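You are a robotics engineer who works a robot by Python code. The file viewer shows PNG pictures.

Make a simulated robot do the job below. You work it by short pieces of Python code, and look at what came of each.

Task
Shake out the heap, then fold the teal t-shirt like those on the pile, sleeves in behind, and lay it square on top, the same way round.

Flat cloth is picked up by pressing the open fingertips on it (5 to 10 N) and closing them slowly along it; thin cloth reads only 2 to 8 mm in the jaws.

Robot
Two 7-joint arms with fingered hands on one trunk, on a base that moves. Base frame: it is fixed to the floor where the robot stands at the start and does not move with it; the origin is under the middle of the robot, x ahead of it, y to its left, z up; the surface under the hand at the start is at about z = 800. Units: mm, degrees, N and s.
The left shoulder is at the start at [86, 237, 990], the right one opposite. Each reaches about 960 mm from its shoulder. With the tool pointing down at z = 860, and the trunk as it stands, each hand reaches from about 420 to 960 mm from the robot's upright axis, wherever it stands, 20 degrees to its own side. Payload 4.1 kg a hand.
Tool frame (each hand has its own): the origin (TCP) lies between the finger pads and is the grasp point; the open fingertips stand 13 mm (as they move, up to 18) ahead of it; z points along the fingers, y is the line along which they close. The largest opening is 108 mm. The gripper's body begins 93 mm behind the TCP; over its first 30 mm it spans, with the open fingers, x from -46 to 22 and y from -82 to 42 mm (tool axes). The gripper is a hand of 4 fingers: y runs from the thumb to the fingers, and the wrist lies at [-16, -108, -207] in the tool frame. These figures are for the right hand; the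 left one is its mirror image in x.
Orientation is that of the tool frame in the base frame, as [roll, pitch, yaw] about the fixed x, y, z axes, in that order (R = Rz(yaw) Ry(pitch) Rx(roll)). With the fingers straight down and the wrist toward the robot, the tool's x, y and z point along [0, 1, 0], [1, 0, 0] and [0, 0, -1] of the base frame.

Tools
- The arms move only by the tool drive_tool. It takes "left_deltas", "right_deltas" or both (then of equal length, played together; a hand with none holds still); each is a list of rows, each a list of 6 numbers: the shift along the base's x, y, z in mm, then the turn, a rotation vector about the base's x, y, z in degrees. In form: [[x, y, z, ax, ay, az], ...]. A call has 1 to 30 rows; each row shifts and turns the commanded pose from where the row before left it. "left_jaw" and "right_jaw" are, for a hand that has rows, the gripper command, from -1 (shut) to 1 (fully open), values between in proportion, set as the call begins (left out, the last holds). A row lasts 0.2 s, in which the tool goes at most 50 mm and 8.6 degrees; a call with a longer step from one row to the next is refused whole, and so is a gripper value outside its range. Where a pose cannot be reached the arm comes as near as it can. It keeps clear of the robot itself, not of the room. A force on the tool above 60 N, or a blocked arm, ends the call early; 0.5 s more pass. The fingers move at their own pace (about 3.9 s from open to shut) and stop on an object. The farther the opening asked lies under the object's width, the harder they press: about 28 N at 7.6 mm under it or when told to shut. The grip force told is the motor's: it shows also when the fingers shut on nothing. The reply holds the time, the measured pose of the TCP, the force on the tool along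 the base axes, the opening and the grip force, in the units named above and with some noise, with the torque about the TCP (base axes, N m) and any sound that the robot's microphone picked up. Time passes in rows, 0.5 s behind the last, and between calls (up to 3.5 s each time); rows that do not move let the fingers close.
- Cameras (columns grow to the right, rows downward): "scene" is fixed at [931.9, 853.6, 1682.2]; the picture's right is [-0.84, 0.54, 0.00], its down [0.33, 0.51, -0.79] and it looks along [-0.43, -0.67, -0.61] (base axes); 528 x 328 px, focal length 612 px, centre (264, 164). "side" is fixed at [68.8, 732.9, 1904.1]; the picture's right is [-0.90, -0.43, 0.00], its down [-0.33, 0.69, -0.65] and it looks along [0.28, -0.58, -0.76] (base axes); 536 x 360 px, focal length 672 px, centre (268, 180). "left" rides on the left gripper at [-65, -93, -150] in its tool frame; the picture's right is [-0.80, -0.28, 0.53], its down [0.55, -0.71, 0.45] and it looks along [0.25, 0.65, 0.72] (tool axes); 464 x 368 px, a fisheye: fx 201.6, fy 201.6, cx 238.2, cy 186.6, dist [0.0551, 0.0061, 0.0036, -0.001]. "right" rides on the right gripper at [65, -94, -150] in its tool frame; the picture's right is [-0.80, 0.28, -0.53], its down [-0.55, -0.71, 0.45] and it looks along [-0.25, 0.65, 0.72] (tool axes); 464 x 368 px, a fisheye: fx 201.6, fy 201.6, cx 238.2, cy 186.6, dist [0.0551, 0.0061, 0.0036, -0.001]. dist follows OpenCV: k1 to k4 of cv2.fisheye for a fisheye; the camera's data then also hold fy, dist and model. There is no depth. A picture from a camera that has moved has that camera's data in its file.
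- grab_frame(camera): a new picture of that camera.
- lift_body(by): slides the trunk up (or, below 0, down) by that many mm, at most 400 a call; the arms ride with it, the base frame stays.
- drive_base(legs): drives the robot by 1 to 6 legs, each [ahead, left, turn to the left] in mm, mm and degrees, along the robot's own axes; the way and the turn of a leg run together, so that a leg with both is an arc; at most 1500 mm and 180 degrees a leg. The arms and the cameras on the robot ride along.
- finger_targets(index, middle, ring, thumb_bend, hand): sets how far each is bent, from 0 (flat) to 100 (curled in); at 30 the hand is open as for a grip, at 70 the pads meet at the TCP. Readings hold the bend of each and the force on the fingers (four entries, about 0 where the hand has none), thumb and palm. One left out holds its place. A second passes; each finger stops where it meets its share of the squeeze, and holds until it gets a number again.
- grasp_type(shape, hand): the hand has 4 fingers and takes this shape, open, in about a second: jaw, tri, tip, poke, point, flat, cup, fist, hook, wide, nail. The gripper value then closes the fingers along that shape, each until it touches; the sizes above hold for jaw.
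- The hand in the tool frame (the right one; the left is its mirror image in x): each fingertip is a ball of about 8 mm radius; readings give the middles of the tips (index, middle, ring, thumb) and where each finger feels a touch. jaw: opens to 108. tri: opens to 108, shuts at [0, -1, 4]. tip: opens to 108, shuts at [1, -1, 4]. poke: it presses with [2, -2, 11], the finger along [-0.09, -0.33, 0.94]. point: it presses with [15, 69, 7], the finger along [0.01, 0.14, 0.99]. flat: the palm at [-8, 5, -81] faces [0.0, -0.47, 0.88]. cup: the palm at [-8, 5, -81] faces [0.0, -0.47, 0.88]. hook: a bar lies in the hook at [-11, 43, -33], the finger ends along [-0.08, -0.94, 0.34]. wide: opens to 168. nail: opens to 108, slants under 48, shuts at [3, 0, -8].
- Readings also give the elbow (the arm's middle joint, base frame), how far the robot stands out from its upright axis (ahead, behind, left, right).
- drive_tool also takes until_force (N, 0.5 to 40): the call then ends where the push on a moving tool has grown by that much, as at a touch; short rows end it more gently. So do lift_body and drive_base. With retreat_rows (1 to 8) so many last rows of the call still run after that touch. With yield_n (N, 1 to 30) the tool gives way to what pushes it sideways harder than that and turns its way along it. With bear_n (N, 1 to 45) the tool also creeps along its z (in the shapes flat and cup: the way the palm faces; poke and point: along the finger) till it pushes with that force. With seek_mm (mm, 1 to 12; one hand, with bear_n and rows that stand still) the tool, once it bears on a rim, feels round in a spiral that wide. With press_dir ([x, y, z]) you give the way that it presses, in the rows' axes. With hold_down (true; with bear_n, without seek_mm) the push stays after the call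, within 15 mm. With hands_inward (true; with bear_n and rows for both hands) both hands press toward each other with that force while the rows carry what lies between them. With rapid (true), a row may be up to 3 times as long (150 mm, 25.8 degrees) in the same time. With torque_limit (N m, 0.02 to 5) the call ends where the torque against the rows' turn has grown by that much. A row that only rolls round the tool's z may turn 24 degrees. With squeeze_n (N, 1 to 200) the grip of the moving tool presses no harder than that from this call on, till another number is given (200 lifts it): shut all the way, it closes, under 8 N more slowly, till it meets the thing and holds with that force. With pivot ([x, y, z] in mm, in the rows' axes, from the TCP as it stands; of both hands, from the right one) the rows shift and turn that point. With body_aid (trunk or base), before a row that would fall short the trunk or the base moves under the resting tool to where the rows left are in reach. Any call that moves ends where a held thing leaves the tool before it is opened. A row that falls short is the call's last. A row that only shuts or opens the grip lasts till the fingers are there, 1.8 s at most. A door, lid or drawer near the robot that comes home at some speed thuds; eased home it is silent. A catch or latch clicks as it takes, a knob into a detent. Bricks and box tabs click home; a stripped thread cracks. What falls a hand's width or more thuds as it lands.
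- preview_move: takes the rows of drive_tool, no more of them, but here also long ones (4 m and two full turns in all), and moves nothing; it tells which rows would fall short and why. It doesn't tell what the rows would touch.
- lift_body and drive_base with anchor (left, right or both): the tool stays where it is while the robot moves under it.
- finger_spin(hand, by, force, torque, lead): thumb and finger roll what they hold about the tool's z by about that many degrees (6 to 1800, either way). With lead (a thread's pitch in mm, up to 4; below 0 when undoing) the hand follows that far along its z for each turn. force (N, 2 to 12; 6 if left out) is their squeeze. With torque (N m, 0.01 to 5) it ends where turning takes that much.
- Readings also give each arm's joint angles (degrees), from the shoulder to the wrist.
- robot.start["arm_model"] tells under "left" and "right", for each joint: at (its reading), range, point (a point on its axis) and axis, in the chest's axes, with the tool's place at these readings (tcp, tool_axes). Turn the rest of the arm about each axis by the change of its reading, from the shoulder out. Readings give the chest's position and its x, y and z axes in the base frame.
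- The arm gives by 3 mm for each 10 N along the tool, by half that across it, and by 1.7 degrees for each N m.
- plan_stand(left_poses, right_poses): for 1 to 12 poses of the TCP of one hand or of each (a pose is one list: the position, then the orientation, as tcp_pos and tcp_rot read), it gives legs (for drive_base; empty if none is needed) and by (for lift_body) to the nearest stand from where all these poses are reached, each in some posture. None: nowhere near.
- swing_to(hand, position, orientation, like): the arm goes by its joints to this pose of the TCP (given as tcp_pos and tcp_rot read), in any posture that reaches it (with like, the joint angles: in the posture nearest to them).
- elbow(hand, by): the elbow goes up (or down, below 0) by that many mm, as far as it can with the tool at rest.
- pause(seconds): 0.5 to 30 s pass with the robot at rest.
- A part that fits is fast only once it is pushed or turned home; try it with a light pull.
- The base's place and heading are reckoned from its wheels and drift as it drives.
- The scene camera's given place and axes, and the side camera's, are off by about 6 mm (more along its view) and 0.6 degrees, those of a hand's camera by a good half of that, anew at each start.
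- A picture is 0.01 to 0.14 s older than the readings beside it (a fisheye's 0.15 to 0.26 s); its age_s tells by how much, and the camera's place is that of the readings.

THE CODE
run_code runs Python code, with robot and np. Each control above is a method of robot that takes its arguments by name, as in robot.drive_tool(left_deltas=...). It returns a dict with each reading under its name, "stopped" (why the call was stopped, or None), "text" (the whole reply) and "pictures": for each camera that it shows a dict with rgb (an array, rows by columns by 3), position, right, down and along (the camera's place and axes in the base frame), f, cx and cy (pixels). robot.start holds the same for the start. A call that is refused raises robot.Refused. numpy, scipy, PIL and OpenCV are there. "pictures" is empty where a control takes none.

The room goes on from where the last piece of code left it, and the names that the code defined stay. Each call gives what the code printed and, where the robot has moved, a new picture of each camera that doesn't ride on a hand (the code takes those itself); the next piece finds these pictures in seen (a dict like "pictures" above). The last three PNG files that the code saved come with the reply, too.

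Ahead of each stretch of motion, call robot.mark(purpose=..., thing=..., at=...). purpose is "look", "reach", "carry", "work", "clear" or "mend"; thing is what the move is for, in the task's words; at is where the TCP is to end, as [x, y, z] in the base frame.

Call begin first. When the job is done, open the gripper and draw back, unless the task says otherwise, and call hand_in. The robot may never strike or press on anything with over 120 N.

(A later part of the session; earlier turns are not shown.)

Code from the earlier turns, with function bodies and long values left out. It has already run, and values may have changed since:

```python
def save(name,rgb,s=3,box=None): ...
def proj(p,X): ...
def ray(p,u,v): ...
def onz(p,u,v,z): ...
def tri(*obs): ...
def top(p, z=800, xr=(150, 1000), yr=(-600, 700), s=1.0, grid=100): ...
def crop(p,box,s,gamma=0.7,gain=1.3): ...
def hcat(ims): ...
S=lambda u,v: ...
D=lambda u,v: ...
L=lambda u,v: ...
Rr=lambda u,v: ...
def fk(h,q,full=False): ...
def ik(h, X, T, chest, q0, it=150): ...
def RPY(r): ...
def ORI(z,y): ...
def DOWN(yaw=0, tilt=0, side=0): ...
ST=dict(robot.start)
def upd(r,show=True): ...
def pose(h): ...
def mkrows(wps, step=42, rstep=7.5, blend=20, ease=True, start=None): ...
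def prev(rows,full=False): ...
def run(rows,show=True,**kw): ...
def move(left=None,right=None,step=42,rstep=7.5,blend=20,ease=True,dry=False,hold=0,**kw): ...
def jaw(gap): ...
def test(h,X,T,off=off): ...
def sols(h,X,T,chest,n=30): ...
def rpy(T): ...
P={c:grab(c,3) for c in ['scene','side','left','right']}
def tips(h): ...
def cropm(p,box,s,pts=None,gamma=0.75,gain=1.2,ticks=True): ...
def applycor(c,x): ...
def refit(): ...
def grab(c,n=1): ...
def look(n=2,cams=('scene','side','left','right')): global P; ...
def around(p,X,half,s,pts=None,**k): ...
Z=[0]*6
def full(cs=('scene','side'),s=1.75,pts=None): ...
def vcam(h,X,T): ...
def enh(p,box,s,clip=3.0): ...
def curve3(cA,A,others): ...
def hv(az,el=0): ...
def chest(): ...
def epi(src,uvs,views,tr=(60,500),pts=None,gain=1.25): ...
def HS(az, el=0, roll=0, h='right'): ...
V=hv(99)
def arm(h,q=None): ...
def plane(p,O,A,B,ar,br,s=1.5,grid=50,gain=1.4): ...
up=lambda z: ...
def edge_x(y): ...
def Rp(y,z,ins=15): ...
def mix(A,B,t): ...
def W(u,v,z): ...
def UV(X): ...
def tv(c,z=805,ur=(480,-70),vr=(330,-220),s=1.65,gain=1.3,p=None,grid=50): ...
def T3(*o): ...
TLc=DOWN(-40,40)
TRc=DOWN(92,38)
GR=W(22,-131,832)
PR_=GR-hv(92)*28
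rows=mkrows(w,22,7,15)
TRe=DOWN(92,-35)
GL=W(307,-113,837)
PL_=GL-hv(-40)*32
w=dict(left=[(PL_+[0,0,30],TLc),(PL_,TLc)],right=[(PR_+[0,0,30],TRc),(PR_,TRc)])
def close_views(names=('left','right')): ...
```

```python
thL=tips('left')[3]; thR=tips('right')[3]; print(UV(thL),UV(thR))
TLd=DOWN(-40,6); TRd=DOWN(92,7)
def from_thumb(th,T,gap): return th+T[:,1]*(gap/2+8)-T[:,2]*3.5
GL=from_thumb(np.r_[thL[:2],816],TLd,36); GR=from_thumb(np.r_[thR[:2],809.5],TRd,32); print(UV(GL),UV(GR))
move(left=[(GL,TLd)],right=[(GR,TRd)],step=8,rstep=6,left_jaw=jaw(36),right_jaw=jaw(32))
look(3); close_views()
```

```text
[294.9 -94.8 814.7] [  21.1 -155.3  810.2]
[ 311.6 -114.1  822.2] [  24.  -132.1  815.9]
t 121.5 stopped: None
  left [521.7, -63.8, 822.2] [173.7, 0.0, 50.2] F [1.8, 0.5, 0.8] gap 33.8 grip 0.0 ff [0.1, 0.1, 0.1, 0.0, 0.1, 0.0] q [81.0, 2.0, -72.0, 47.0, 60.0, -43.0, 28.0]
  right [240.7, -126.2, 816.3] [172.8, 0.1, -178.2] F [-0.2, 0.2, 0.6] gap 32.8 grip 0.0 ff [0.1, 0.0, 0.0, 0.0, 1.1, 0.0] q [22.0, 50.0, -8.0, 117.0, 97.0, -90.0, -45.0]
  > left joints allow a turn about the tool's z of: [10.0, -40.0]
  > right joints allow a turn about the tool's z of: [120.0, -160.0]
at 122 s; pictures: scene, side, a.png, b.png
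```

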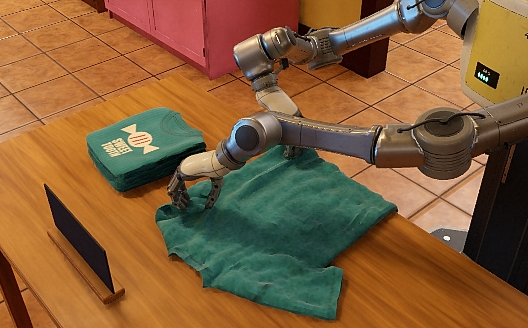

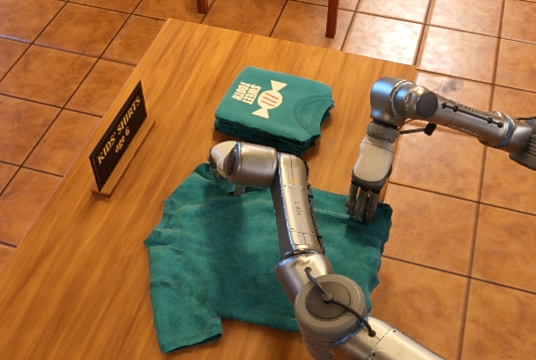

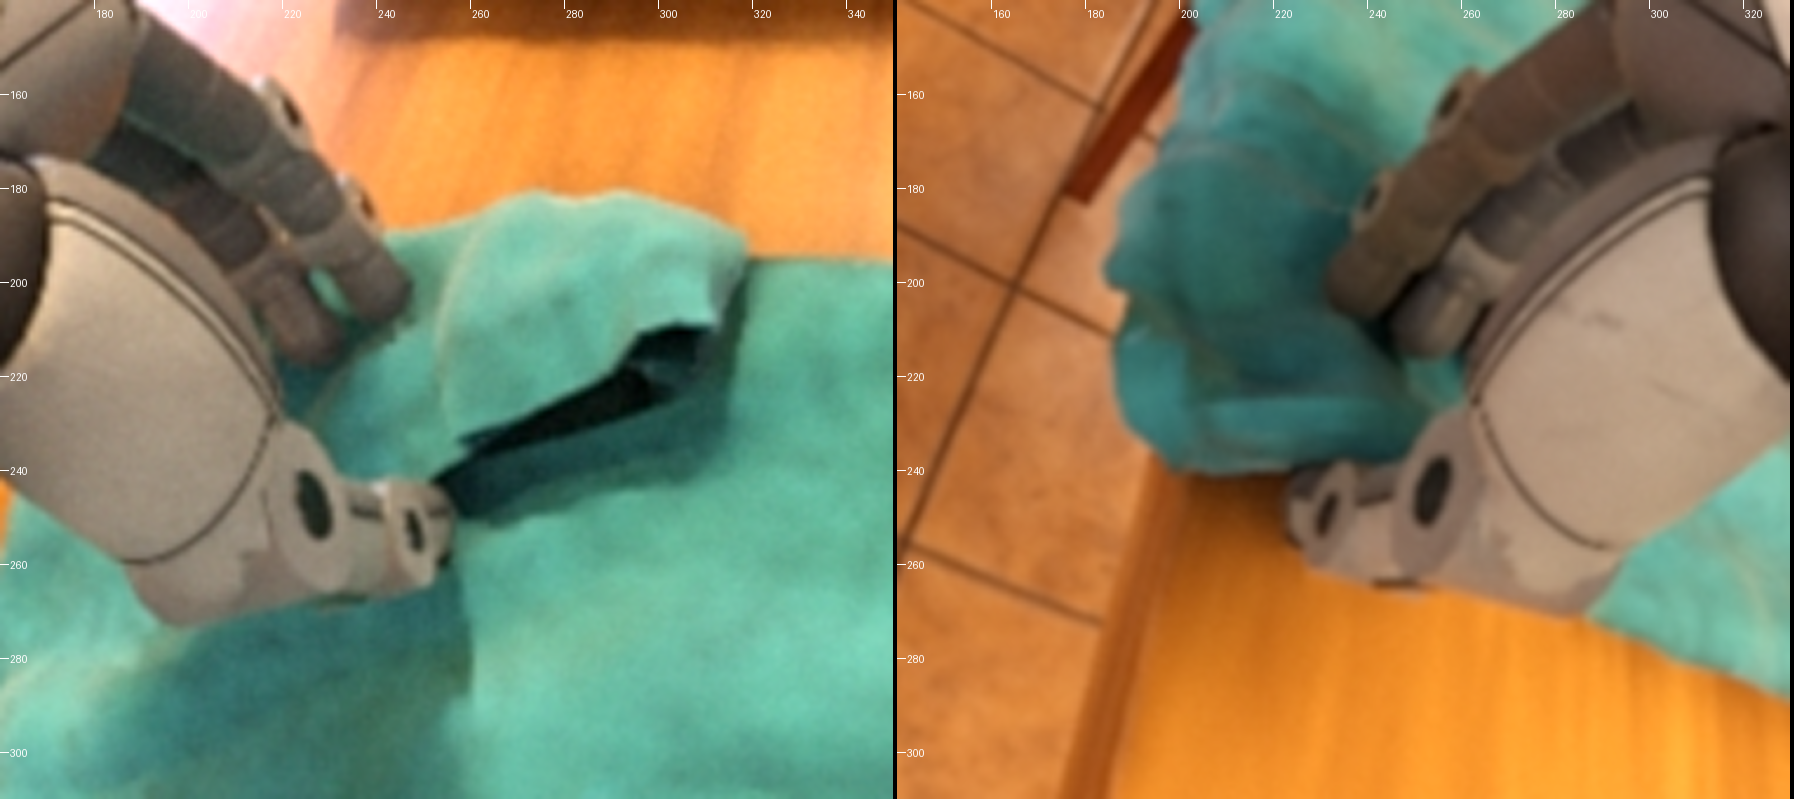

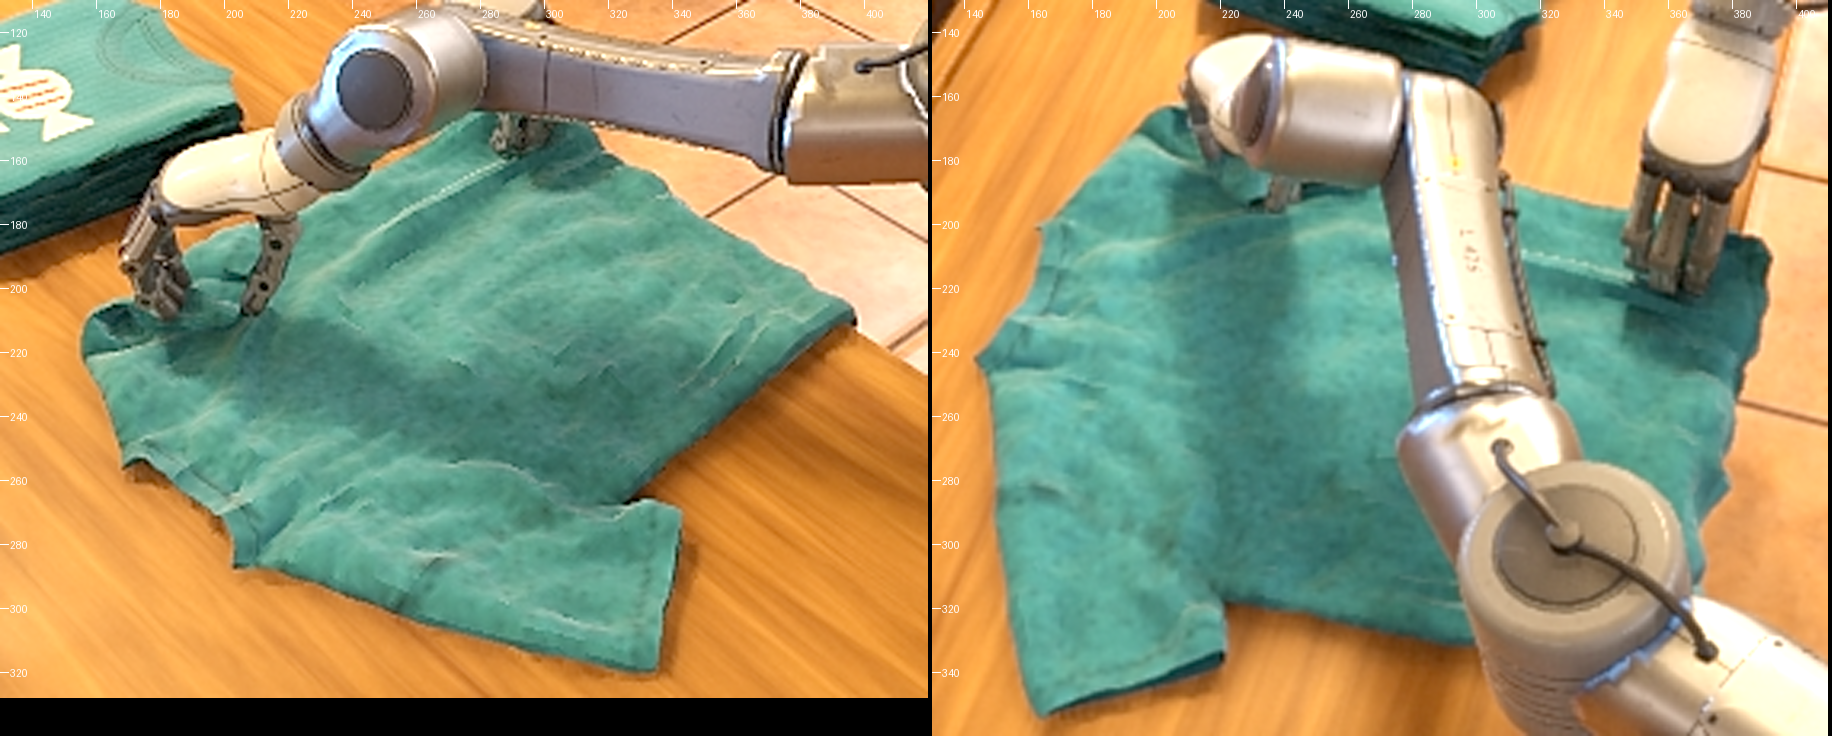

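```python
rl=[[0,0,-1,0,0,0]]*2+[Z]*9
rr=[[*(V*1.0+[0,0,-0.4]),0,0,0]]*5+[Z]*6
r=upd(robot.drive_tool(left_deltas=rl,right_deltas=rr,left_jaw=-1,right_jaw=-1))
print(ST['left_fingertips'],ST['right_fingertips'])
look(3); close_views()
```

```text
t 124.2 stopped: None
  left [521.4, -64.0, 820.6] [173.7, 0.0, 50.2] F [1.5, -0.4, 2.0] gap 0.0 grip 28.2 ff [0.0, 0.0, 0.0, 0.0, 0.0, 0.0] q [81.0, 2.0, -72.0, 47.0, 60.0, -43.0, 28.0]
  right [239.2, -121.1, 814.8] [172.7, 0.2, -178.1] F [0.5, -2.7, 2.8] gap 0.0 grip 28.3 ff [0.1, 0.0, 0.0, 0.0, 0.1, 0.0] q [22.0, 49.0, -8.0, 118.0, 96.0, -91.0, -45.0]
  > left joints allow a turn about the tool's z of: [10.0, -40.0]
  > right joints allow a turn about the tool's z of: [120.0, -160.0]
[[-10.1, 3.8, 5.2], [9.9, 2.8, 4.9], [27.7, 0.3, 0.2], [-1.2, -7.9, 4.4]] [[10.0, 1.5, 3.7], [-10.1, 1.3, 5.2], [-27.3, 0.1, -0.8], [0.7, -9.3, 3.4]]
at 124 s; pictures: scene, side, a.png, b.png
```

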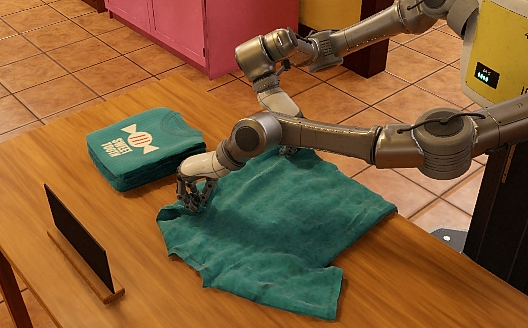

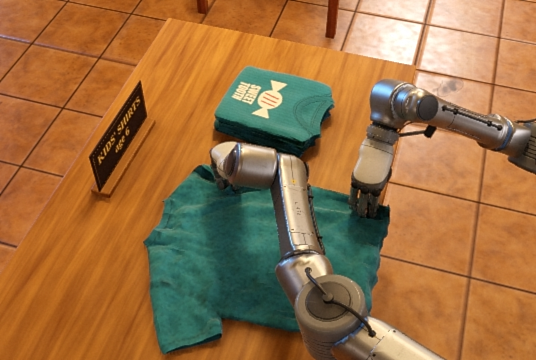

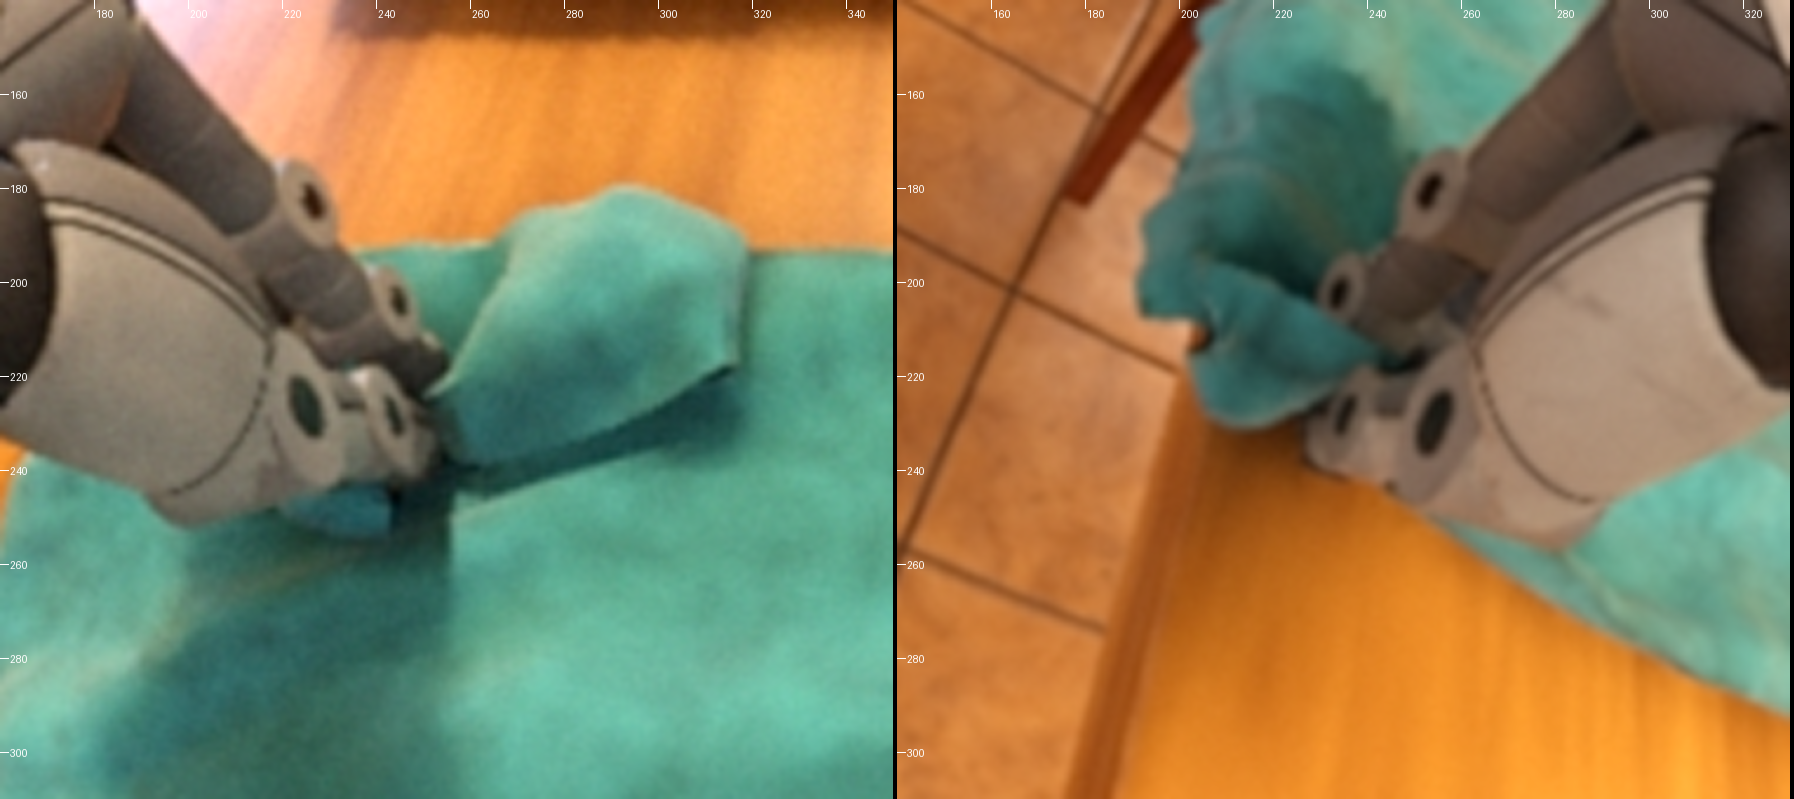

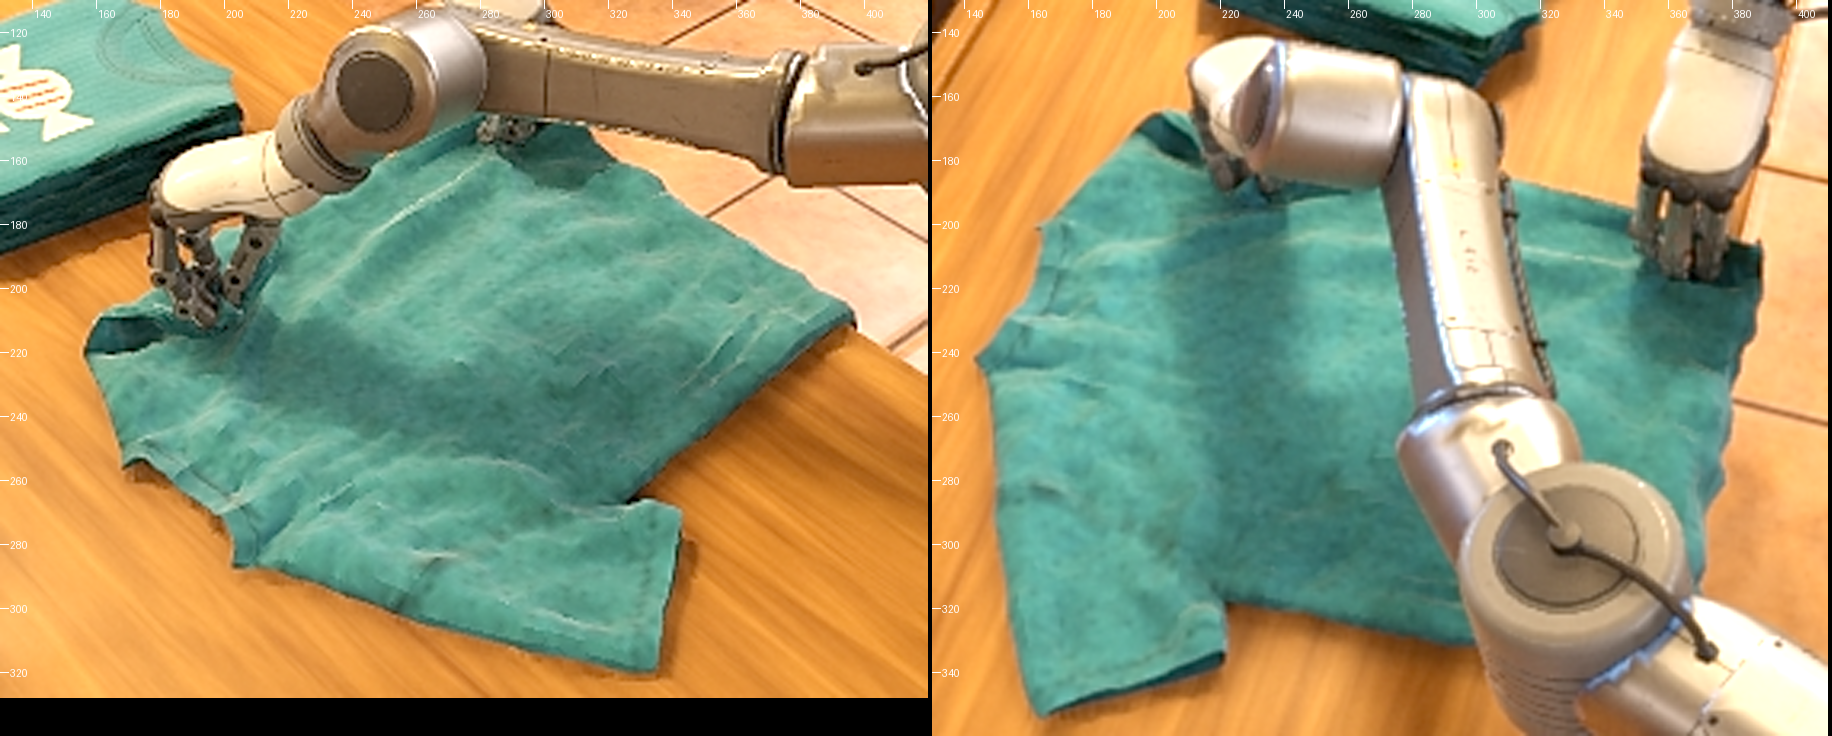

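```python
robot.mark(purpose='work',thing='the t-shirt: fold its right side and sleeve onto the back',at=W(307,55,832).round().tolist())
move(left=[(W(310,-100,836),None),(W(309,-35,842),DOWN(-40,12))],right=[(W(23,-127,832),None),(W(23,-108,846),DOWN(92,-3))],step=14,blend=10)
look(3); close_views()
```

```text
t 127.1 stopped: None
  left [506.1, 13.7, 841.6] [168.3, -0.1, 49.9] F [1.7, -0.3, 1.0] gap 0.0 grip 28.0 ff [0.1, 0.0, 0.0, 0.1, 0.1, 0.0] q [74.0, 20.0, -71.0, 74.0, 47.0, -44.0, 40.0]
  right [235.9, -103.0, 845.1] [-177.2, 0.0, -178.0] F [1.1, -0.9, -1.3] gap 0.0 grip 27.7 ff [0.0, 0.1, 0.1, 0.1, 0.0, 0.1] q [29.0, 51.0, -14.0, 124.0, 92.0, -95.0, -34.0]
  > left joints allow a turn about the tool's z of: [20.0, -90.0]
  > right joints allow a turn about the tool's z of: [100.0, -170.0]
at 127 s; pictures: scene, side, a.png, b.png
```

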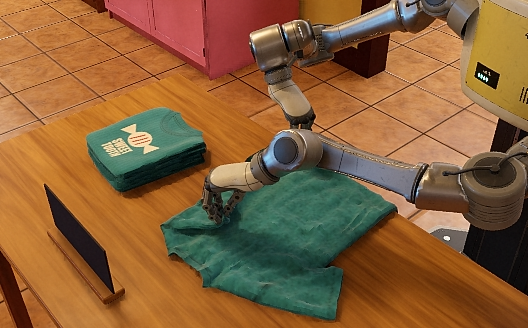

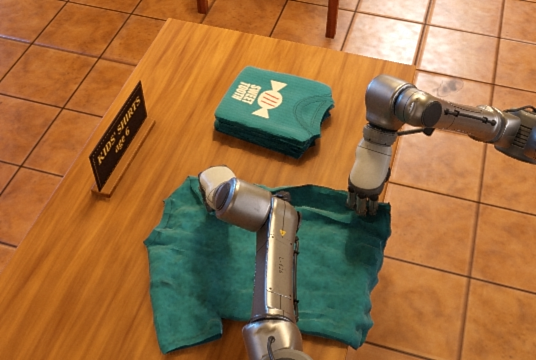

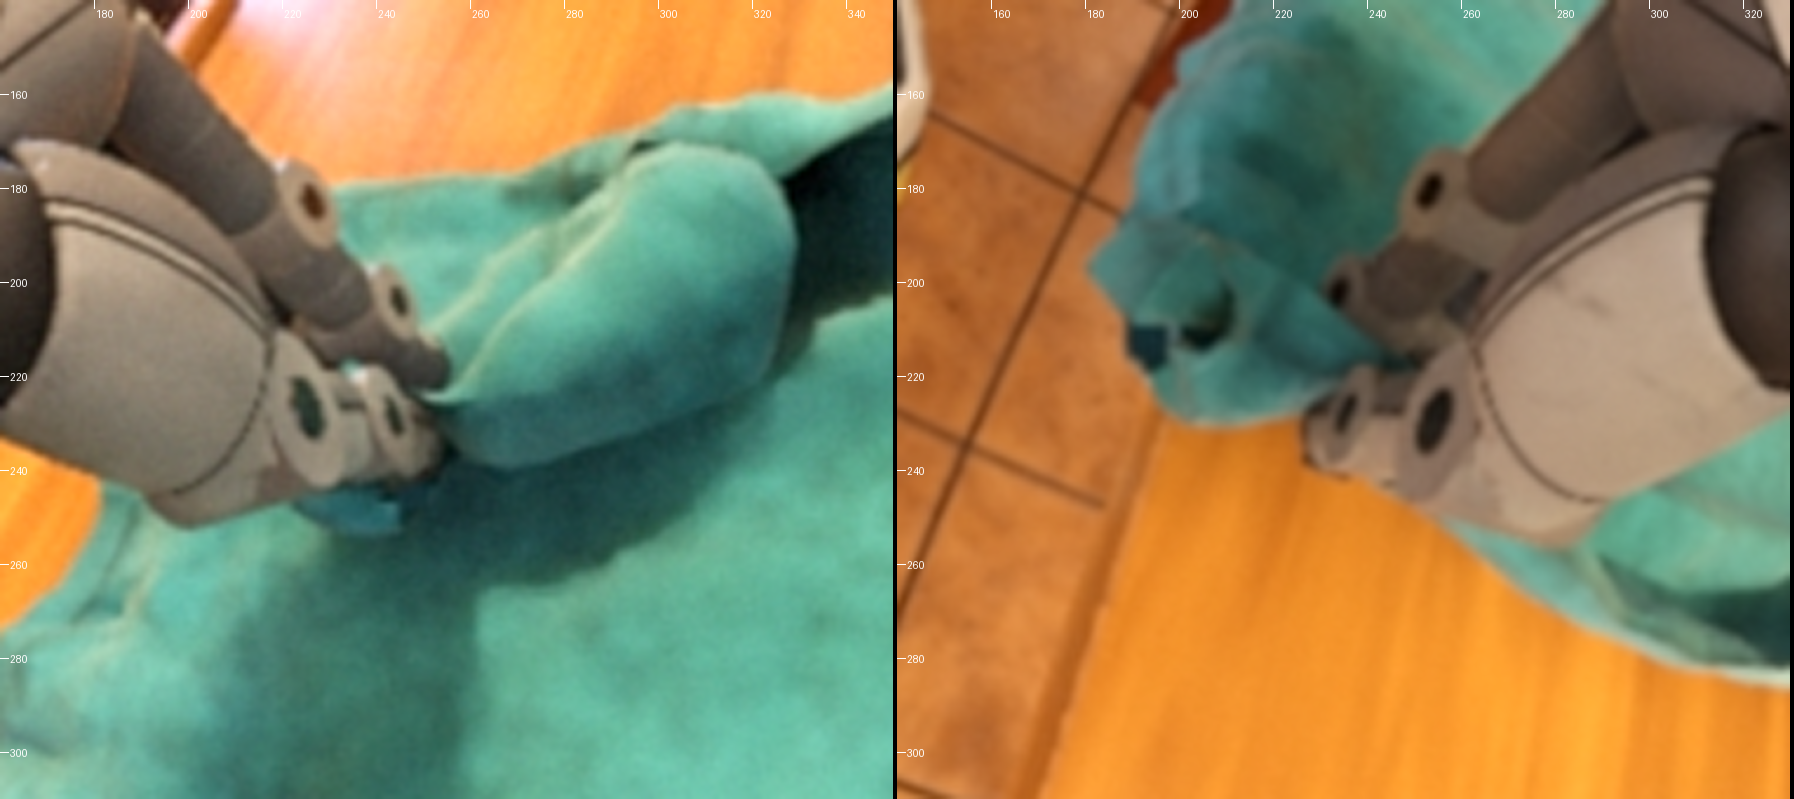

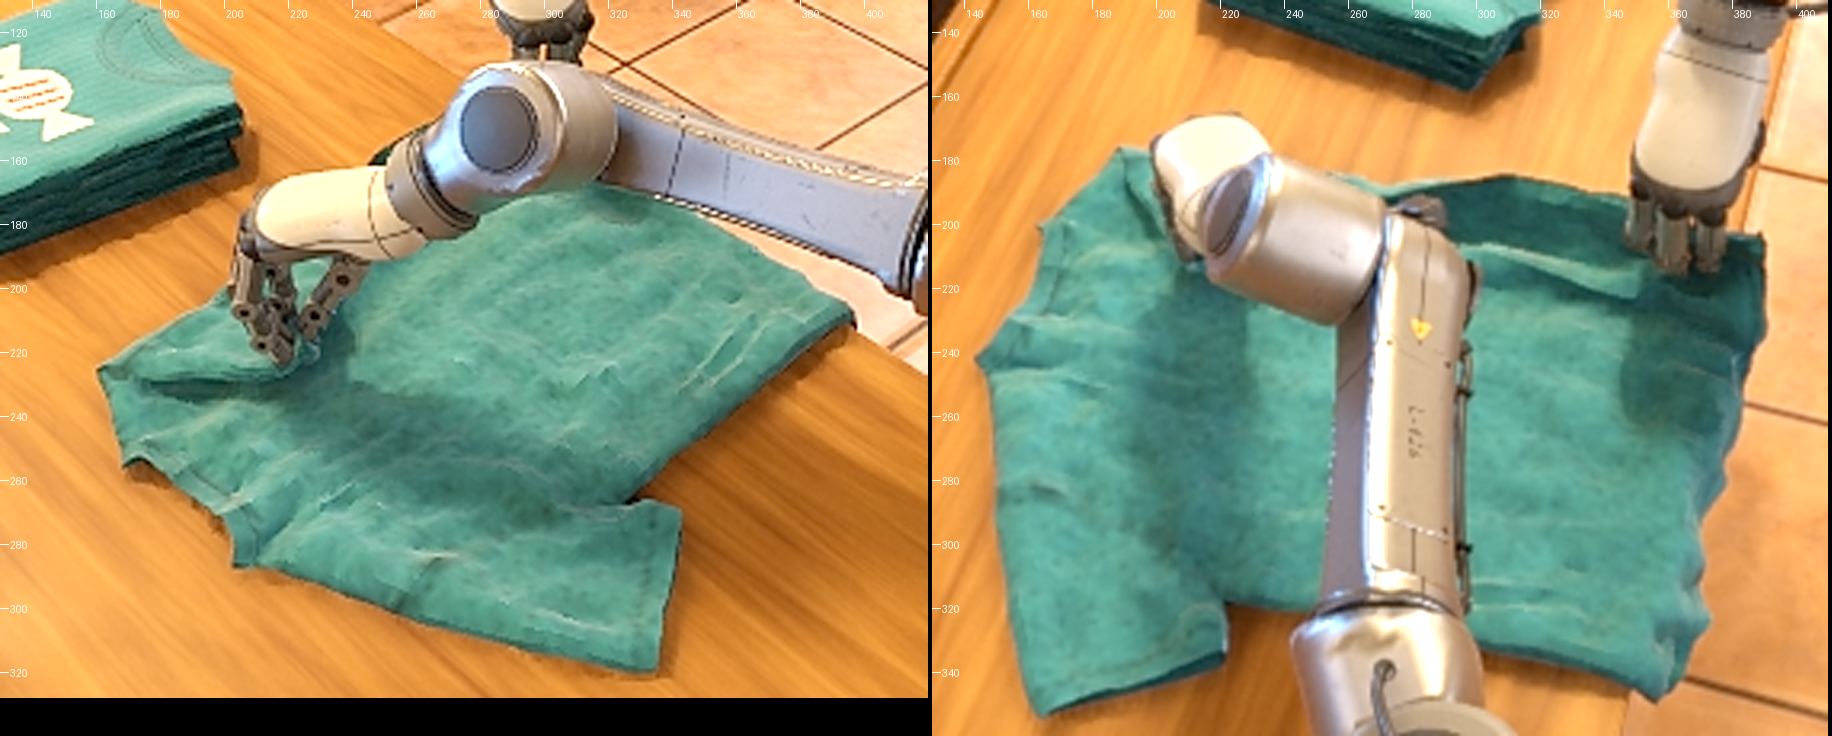

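```python
w=dict(left=[(W(309,10,842),DOWN(-45,15)),(W(308,52,836),DOWN(-50,15))],right=[(W(21,-75,850),DOWN(92,-18)),(W(20,-36,842),DOWN(92,-35))])
rows=mkrows(w,13,6,10); r=prev(rows)
if 'every row' in r['text']:
    run(rows)
    look(3); close_views()
    save('c.png',hcat([tv('scene',812),tv('side',812)]),1)
```

```text
preview: every row is in reach
left fingertips at the last pose, as now bent (base frame): [[488.0, 89.0, 832.0], [503.0, 103.0, 832.0], [513.0, 117.0, 836.0], [487.0, 104.0, 830.0]]
right fingertips at the last pose, as now bent (base frame): [[212.0, -34.0, 838.0], [231.0, -34.0, 837.0], [249.0, -32.0, 842.0], [221.0, -42.0, 845.0]]
t 129.2 stopped: None
  left [492.7, 100.2, 836.8] [164.7, 0.1, 40.0] F [1.6, -0.6, -0.4] gap 0.0 grip 27.9 ff [0.0, 0.0, 0.1, 0.1, 0.1, 0.0] q [70.0, 34.0, -73.0, 86.0, 57.0, -34.0, 26.0]
  right [221.5, -32.2, 842.4] [-144.4, 0.1, -177.9] F [-1.0, -0.4, -0.6] gap 0.0 grip 28.0 ff [0.1, 0.1, 0.0, 0.0, 0.0, 0.0] q [58.0, 49.0, -54.0, 129.0, 79.0, -101.0, -6.0]
  > left joints allow a turn about the tool's z of: [10.0, -140.0]
  > right joints allow a turn about the tool's z of: [140.0, -100.0]
at 129 s; pictures: scene, side, a.png, b.png, c.png
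```

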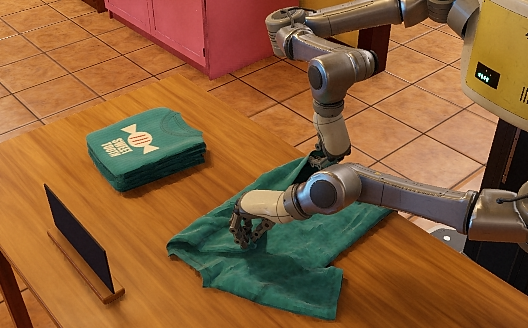

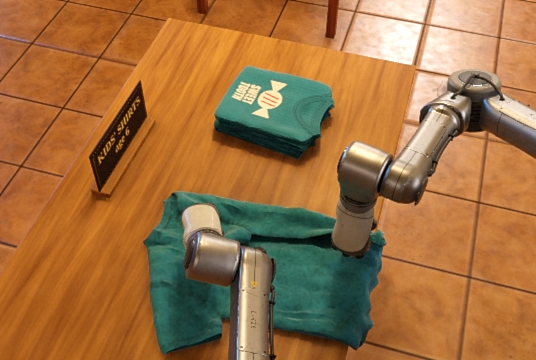

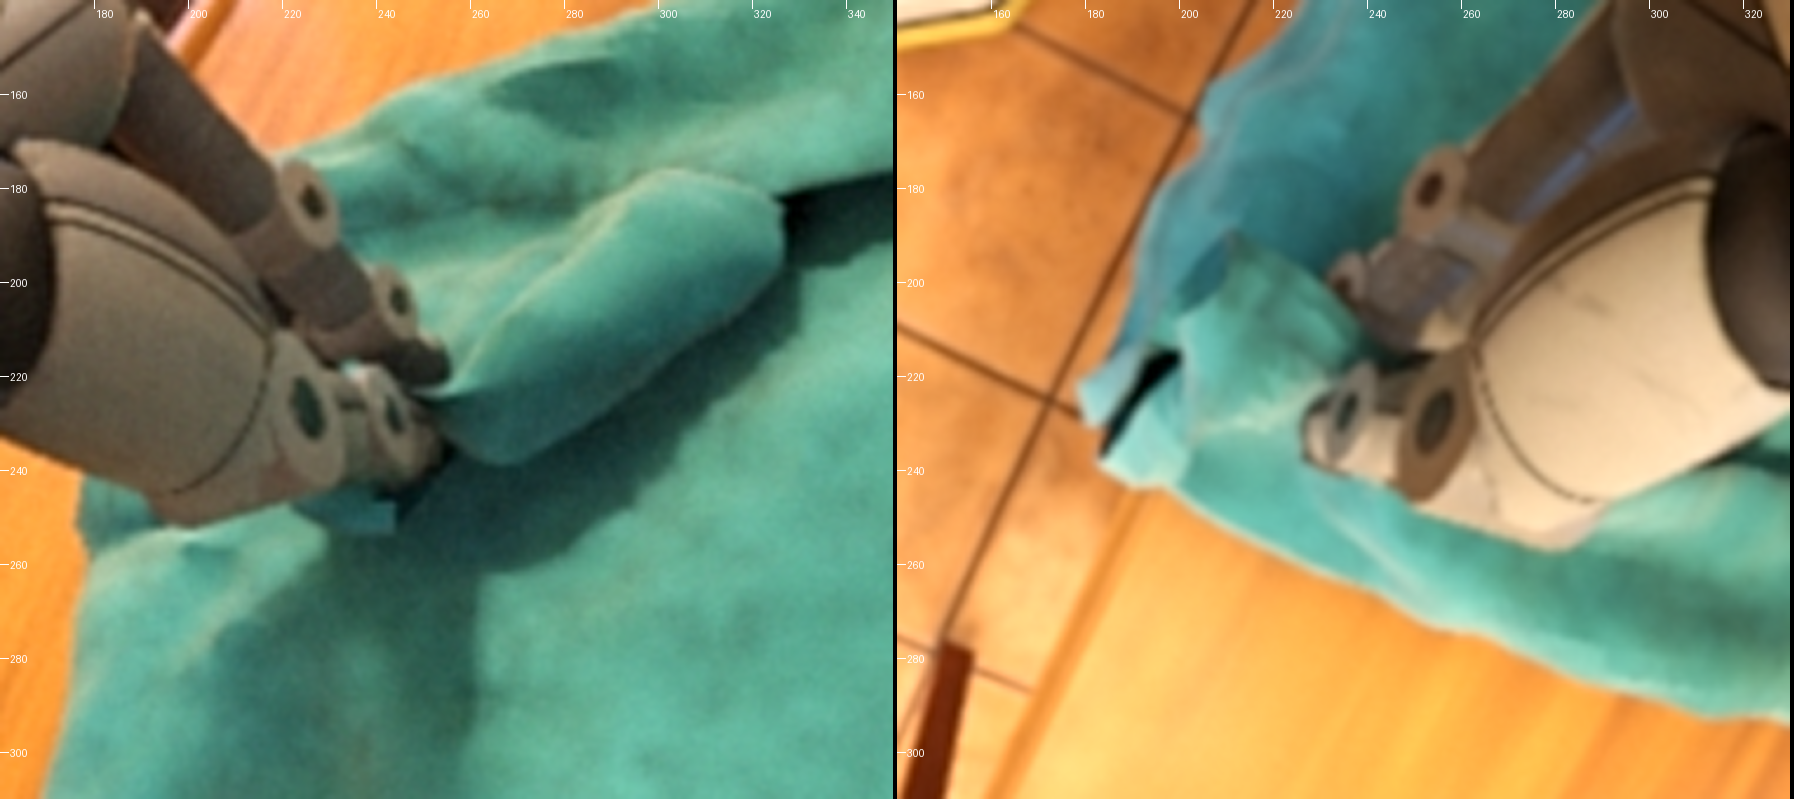

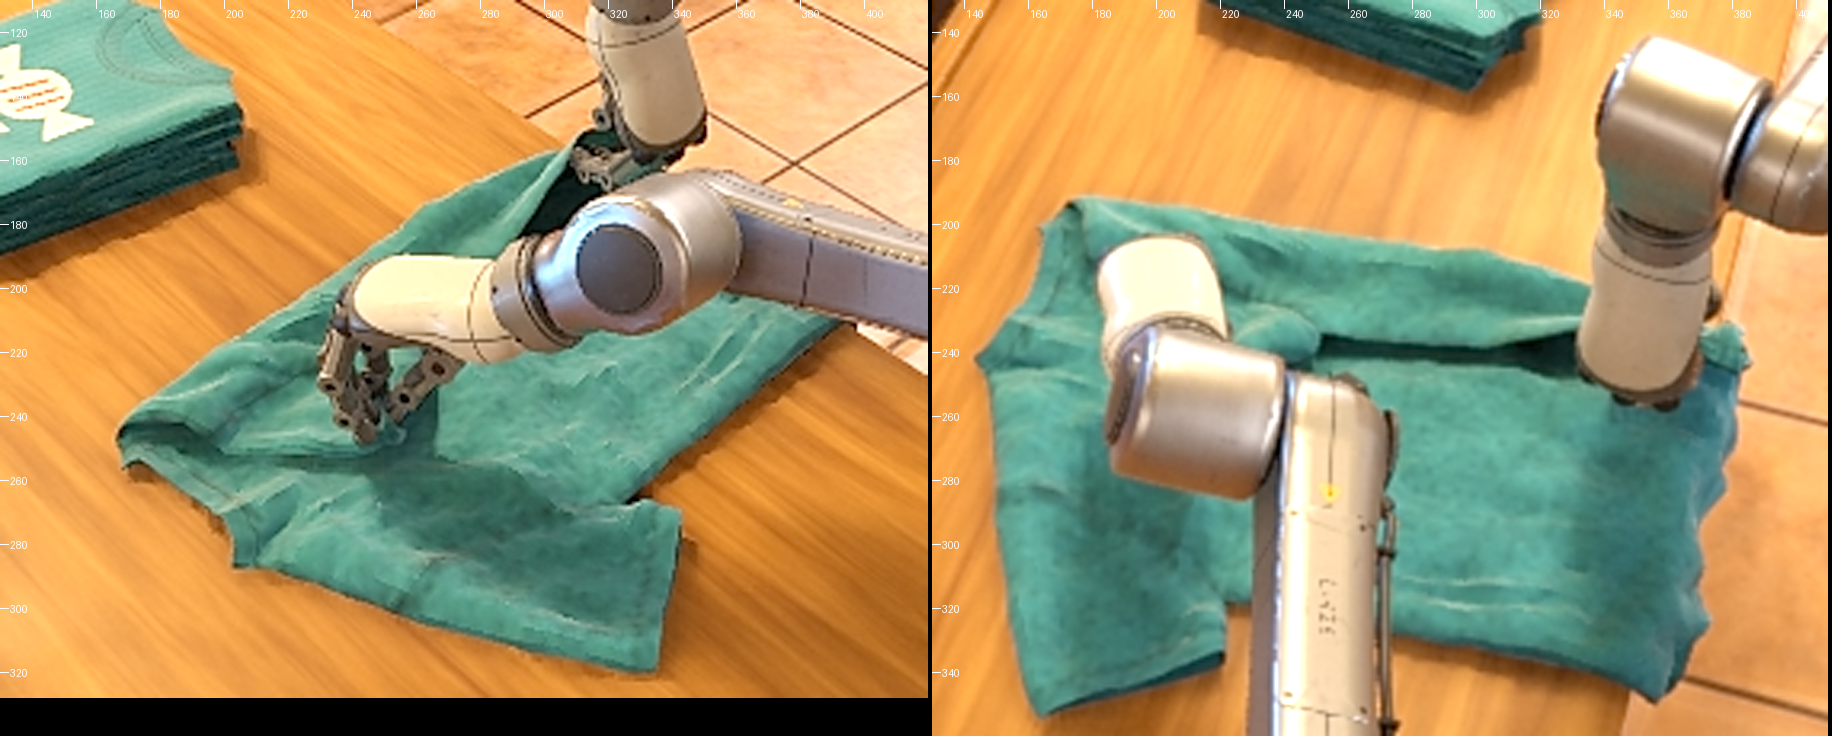

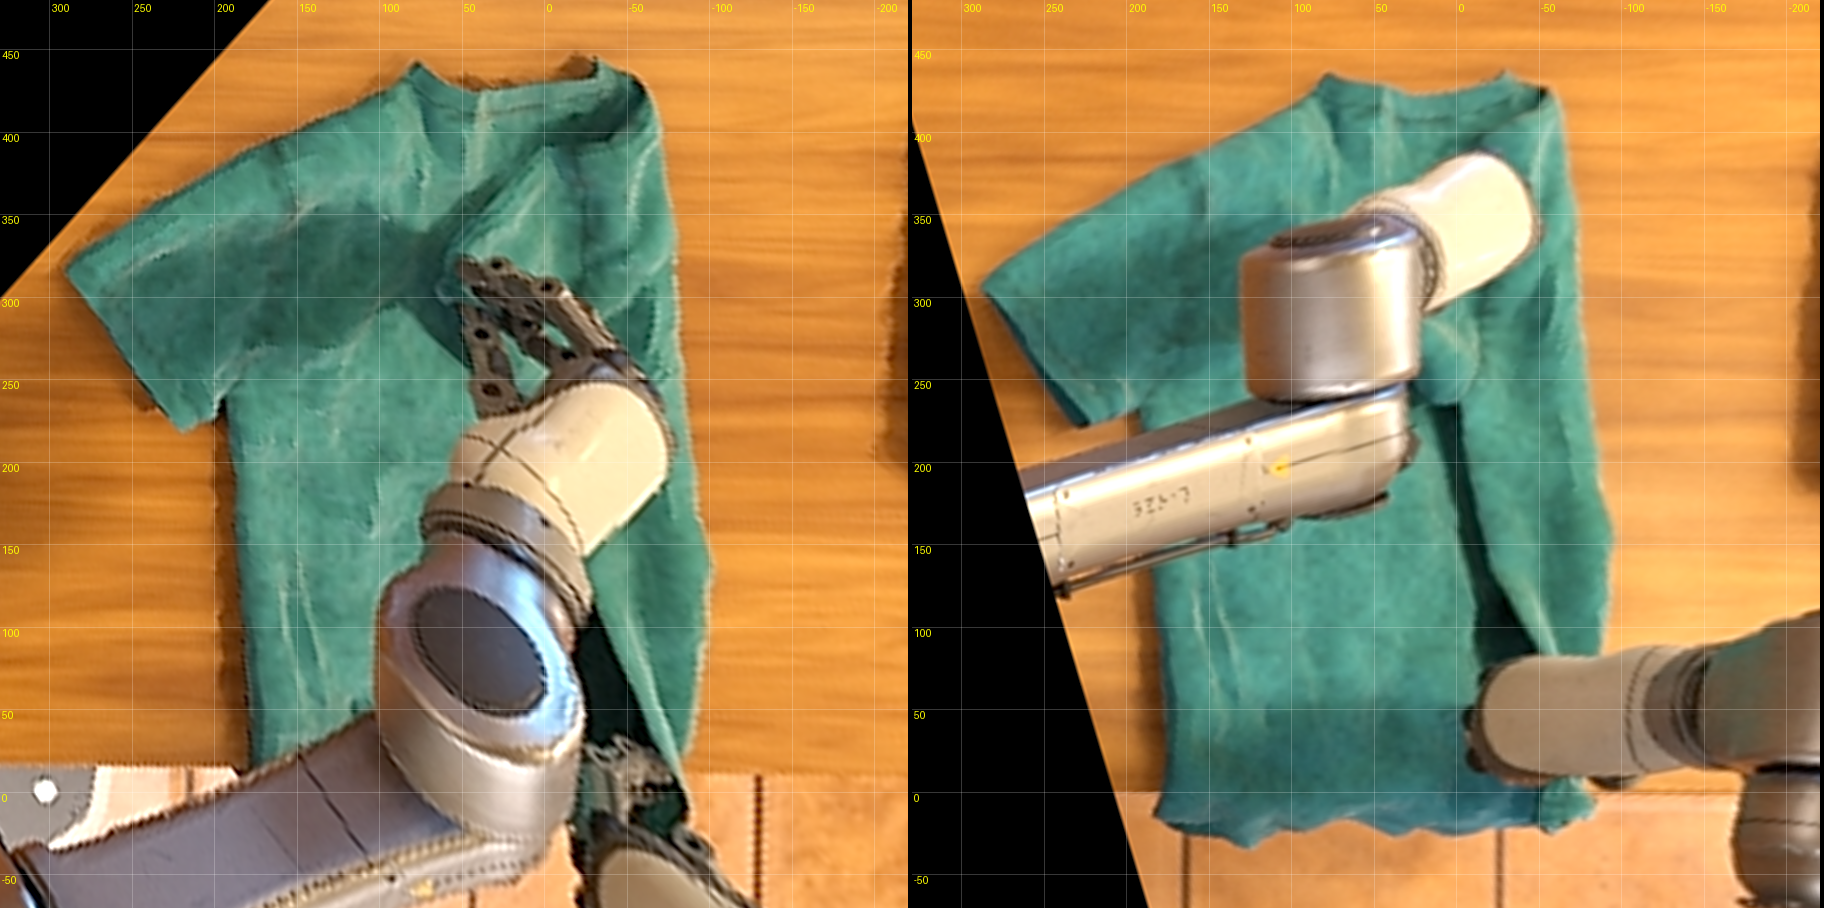

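```python
move(left=[(W(315,46,828),None)],right=[(W(18,-33,831),DOWN(92,-42))],step=7,rstep=4)
robot.mark(purpose='clear',thing='the right flap',at=W(315,150,910).round().tolist())
w=dict(left=[(W(315,52,862),None),(W(315,150,915),DOWN(-60,5))],right=[(W(18,-3,862),None),(W(22,70,915),DOWN(80,-10))])
rows=mkrows(w,22,7.5,15); rows={h:[Z]*6+v for h,v in rows.items()}
r=prev(rows)
if 'every row' in r['text']:
    run(rows,left_jaw=jaw(36),right_jaw=jaw(36))
    look(3)
    save('a.png',hcat([cropm(P['scene'],(140,120,420,328),3.3,None,0.75,1.4),cropm(P['side'],(130,130,410,360),3.2,None,0.75,1.4)]),1)
    save('b.png',full(('left','right'),2),1)
    save('c.png',hcat([tv('scene',812),tv('side',812)]),1)
```

```text
t 131.3 stopped: None
  left [499.5, 94.6, 827.8] [164.8, 0.1, 40.0] F [2.0, -0.8, -0.5] gap 0.0 grip 27.6 ff [0.0, 0.0, 0.0, 0.0, 0.0, 0.0] q [71.0, 33.0, -73.0, 83.0, 58.0, -33.0, 25.0]
  right [219.0, -30.4, 830.1] [-138.3, 0.1, -178.0] F [-0.9, -1.2, -0.7] gap 0.0 grip 27.9 ff [0.0, 0.1, 0.0, 0.0, 0.0, 0.1] q [65.0, 49.0, -66.0, 128.0, 79.0, -98.0, -2.0]
  > left joints allow a turn about the tool's z of: [10.0, -140.0]
  > right joints allow a turn about the tool's z of: [150.0, -80.0]
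preview: every row is in reach
left fingertips at the last pose, as now bent (base frame): [[477.0, 188.0, 910.0], [494.0, 199.0, 910.0], [507.0, 211.0, 915.0], [479.0, 203.0, 910.0]]
right fingertips at the last pose, as now bent (base frame): [[197.0, 76.0, 911.0], [216.0, 72.0, 910.0], [233.0, 68.0, 916.0], [204.0, 64.0, 914.0]]
t 135.8 stopped: None
  left [483.9, 197.9, 914.8] [174.7, 0.1, 30.1] F [0.6, -0.5, 1.4] gap 36.4 grip 0.0 ff [0.0, 0.0, 0.0, 0.0, 0.0, 0.0] q [80.0, 45.0, -70.0, 86.0, 93.0, -48.0, -5.0]
  right [206.5, 72.8, 916.1] [-169.9, -0.4, 170.1] F [0.1, -0.7, -0.6] gap 35.8 grip 0.1 ff [0.1, 0.0, 0.1, 0.0, 0.1, 0.0] q [63.0, 51.0, -49.0, 134.0, 84.0, -80.0, 12.0]
  > left joints allow a turn about the tool's z of: [60.0, -170.0]
  > right joints allow a turn about the tool's z of: [140.0, -200.0]
at 136 s; pictures: scene, side, a.png, b.png, c.png
```

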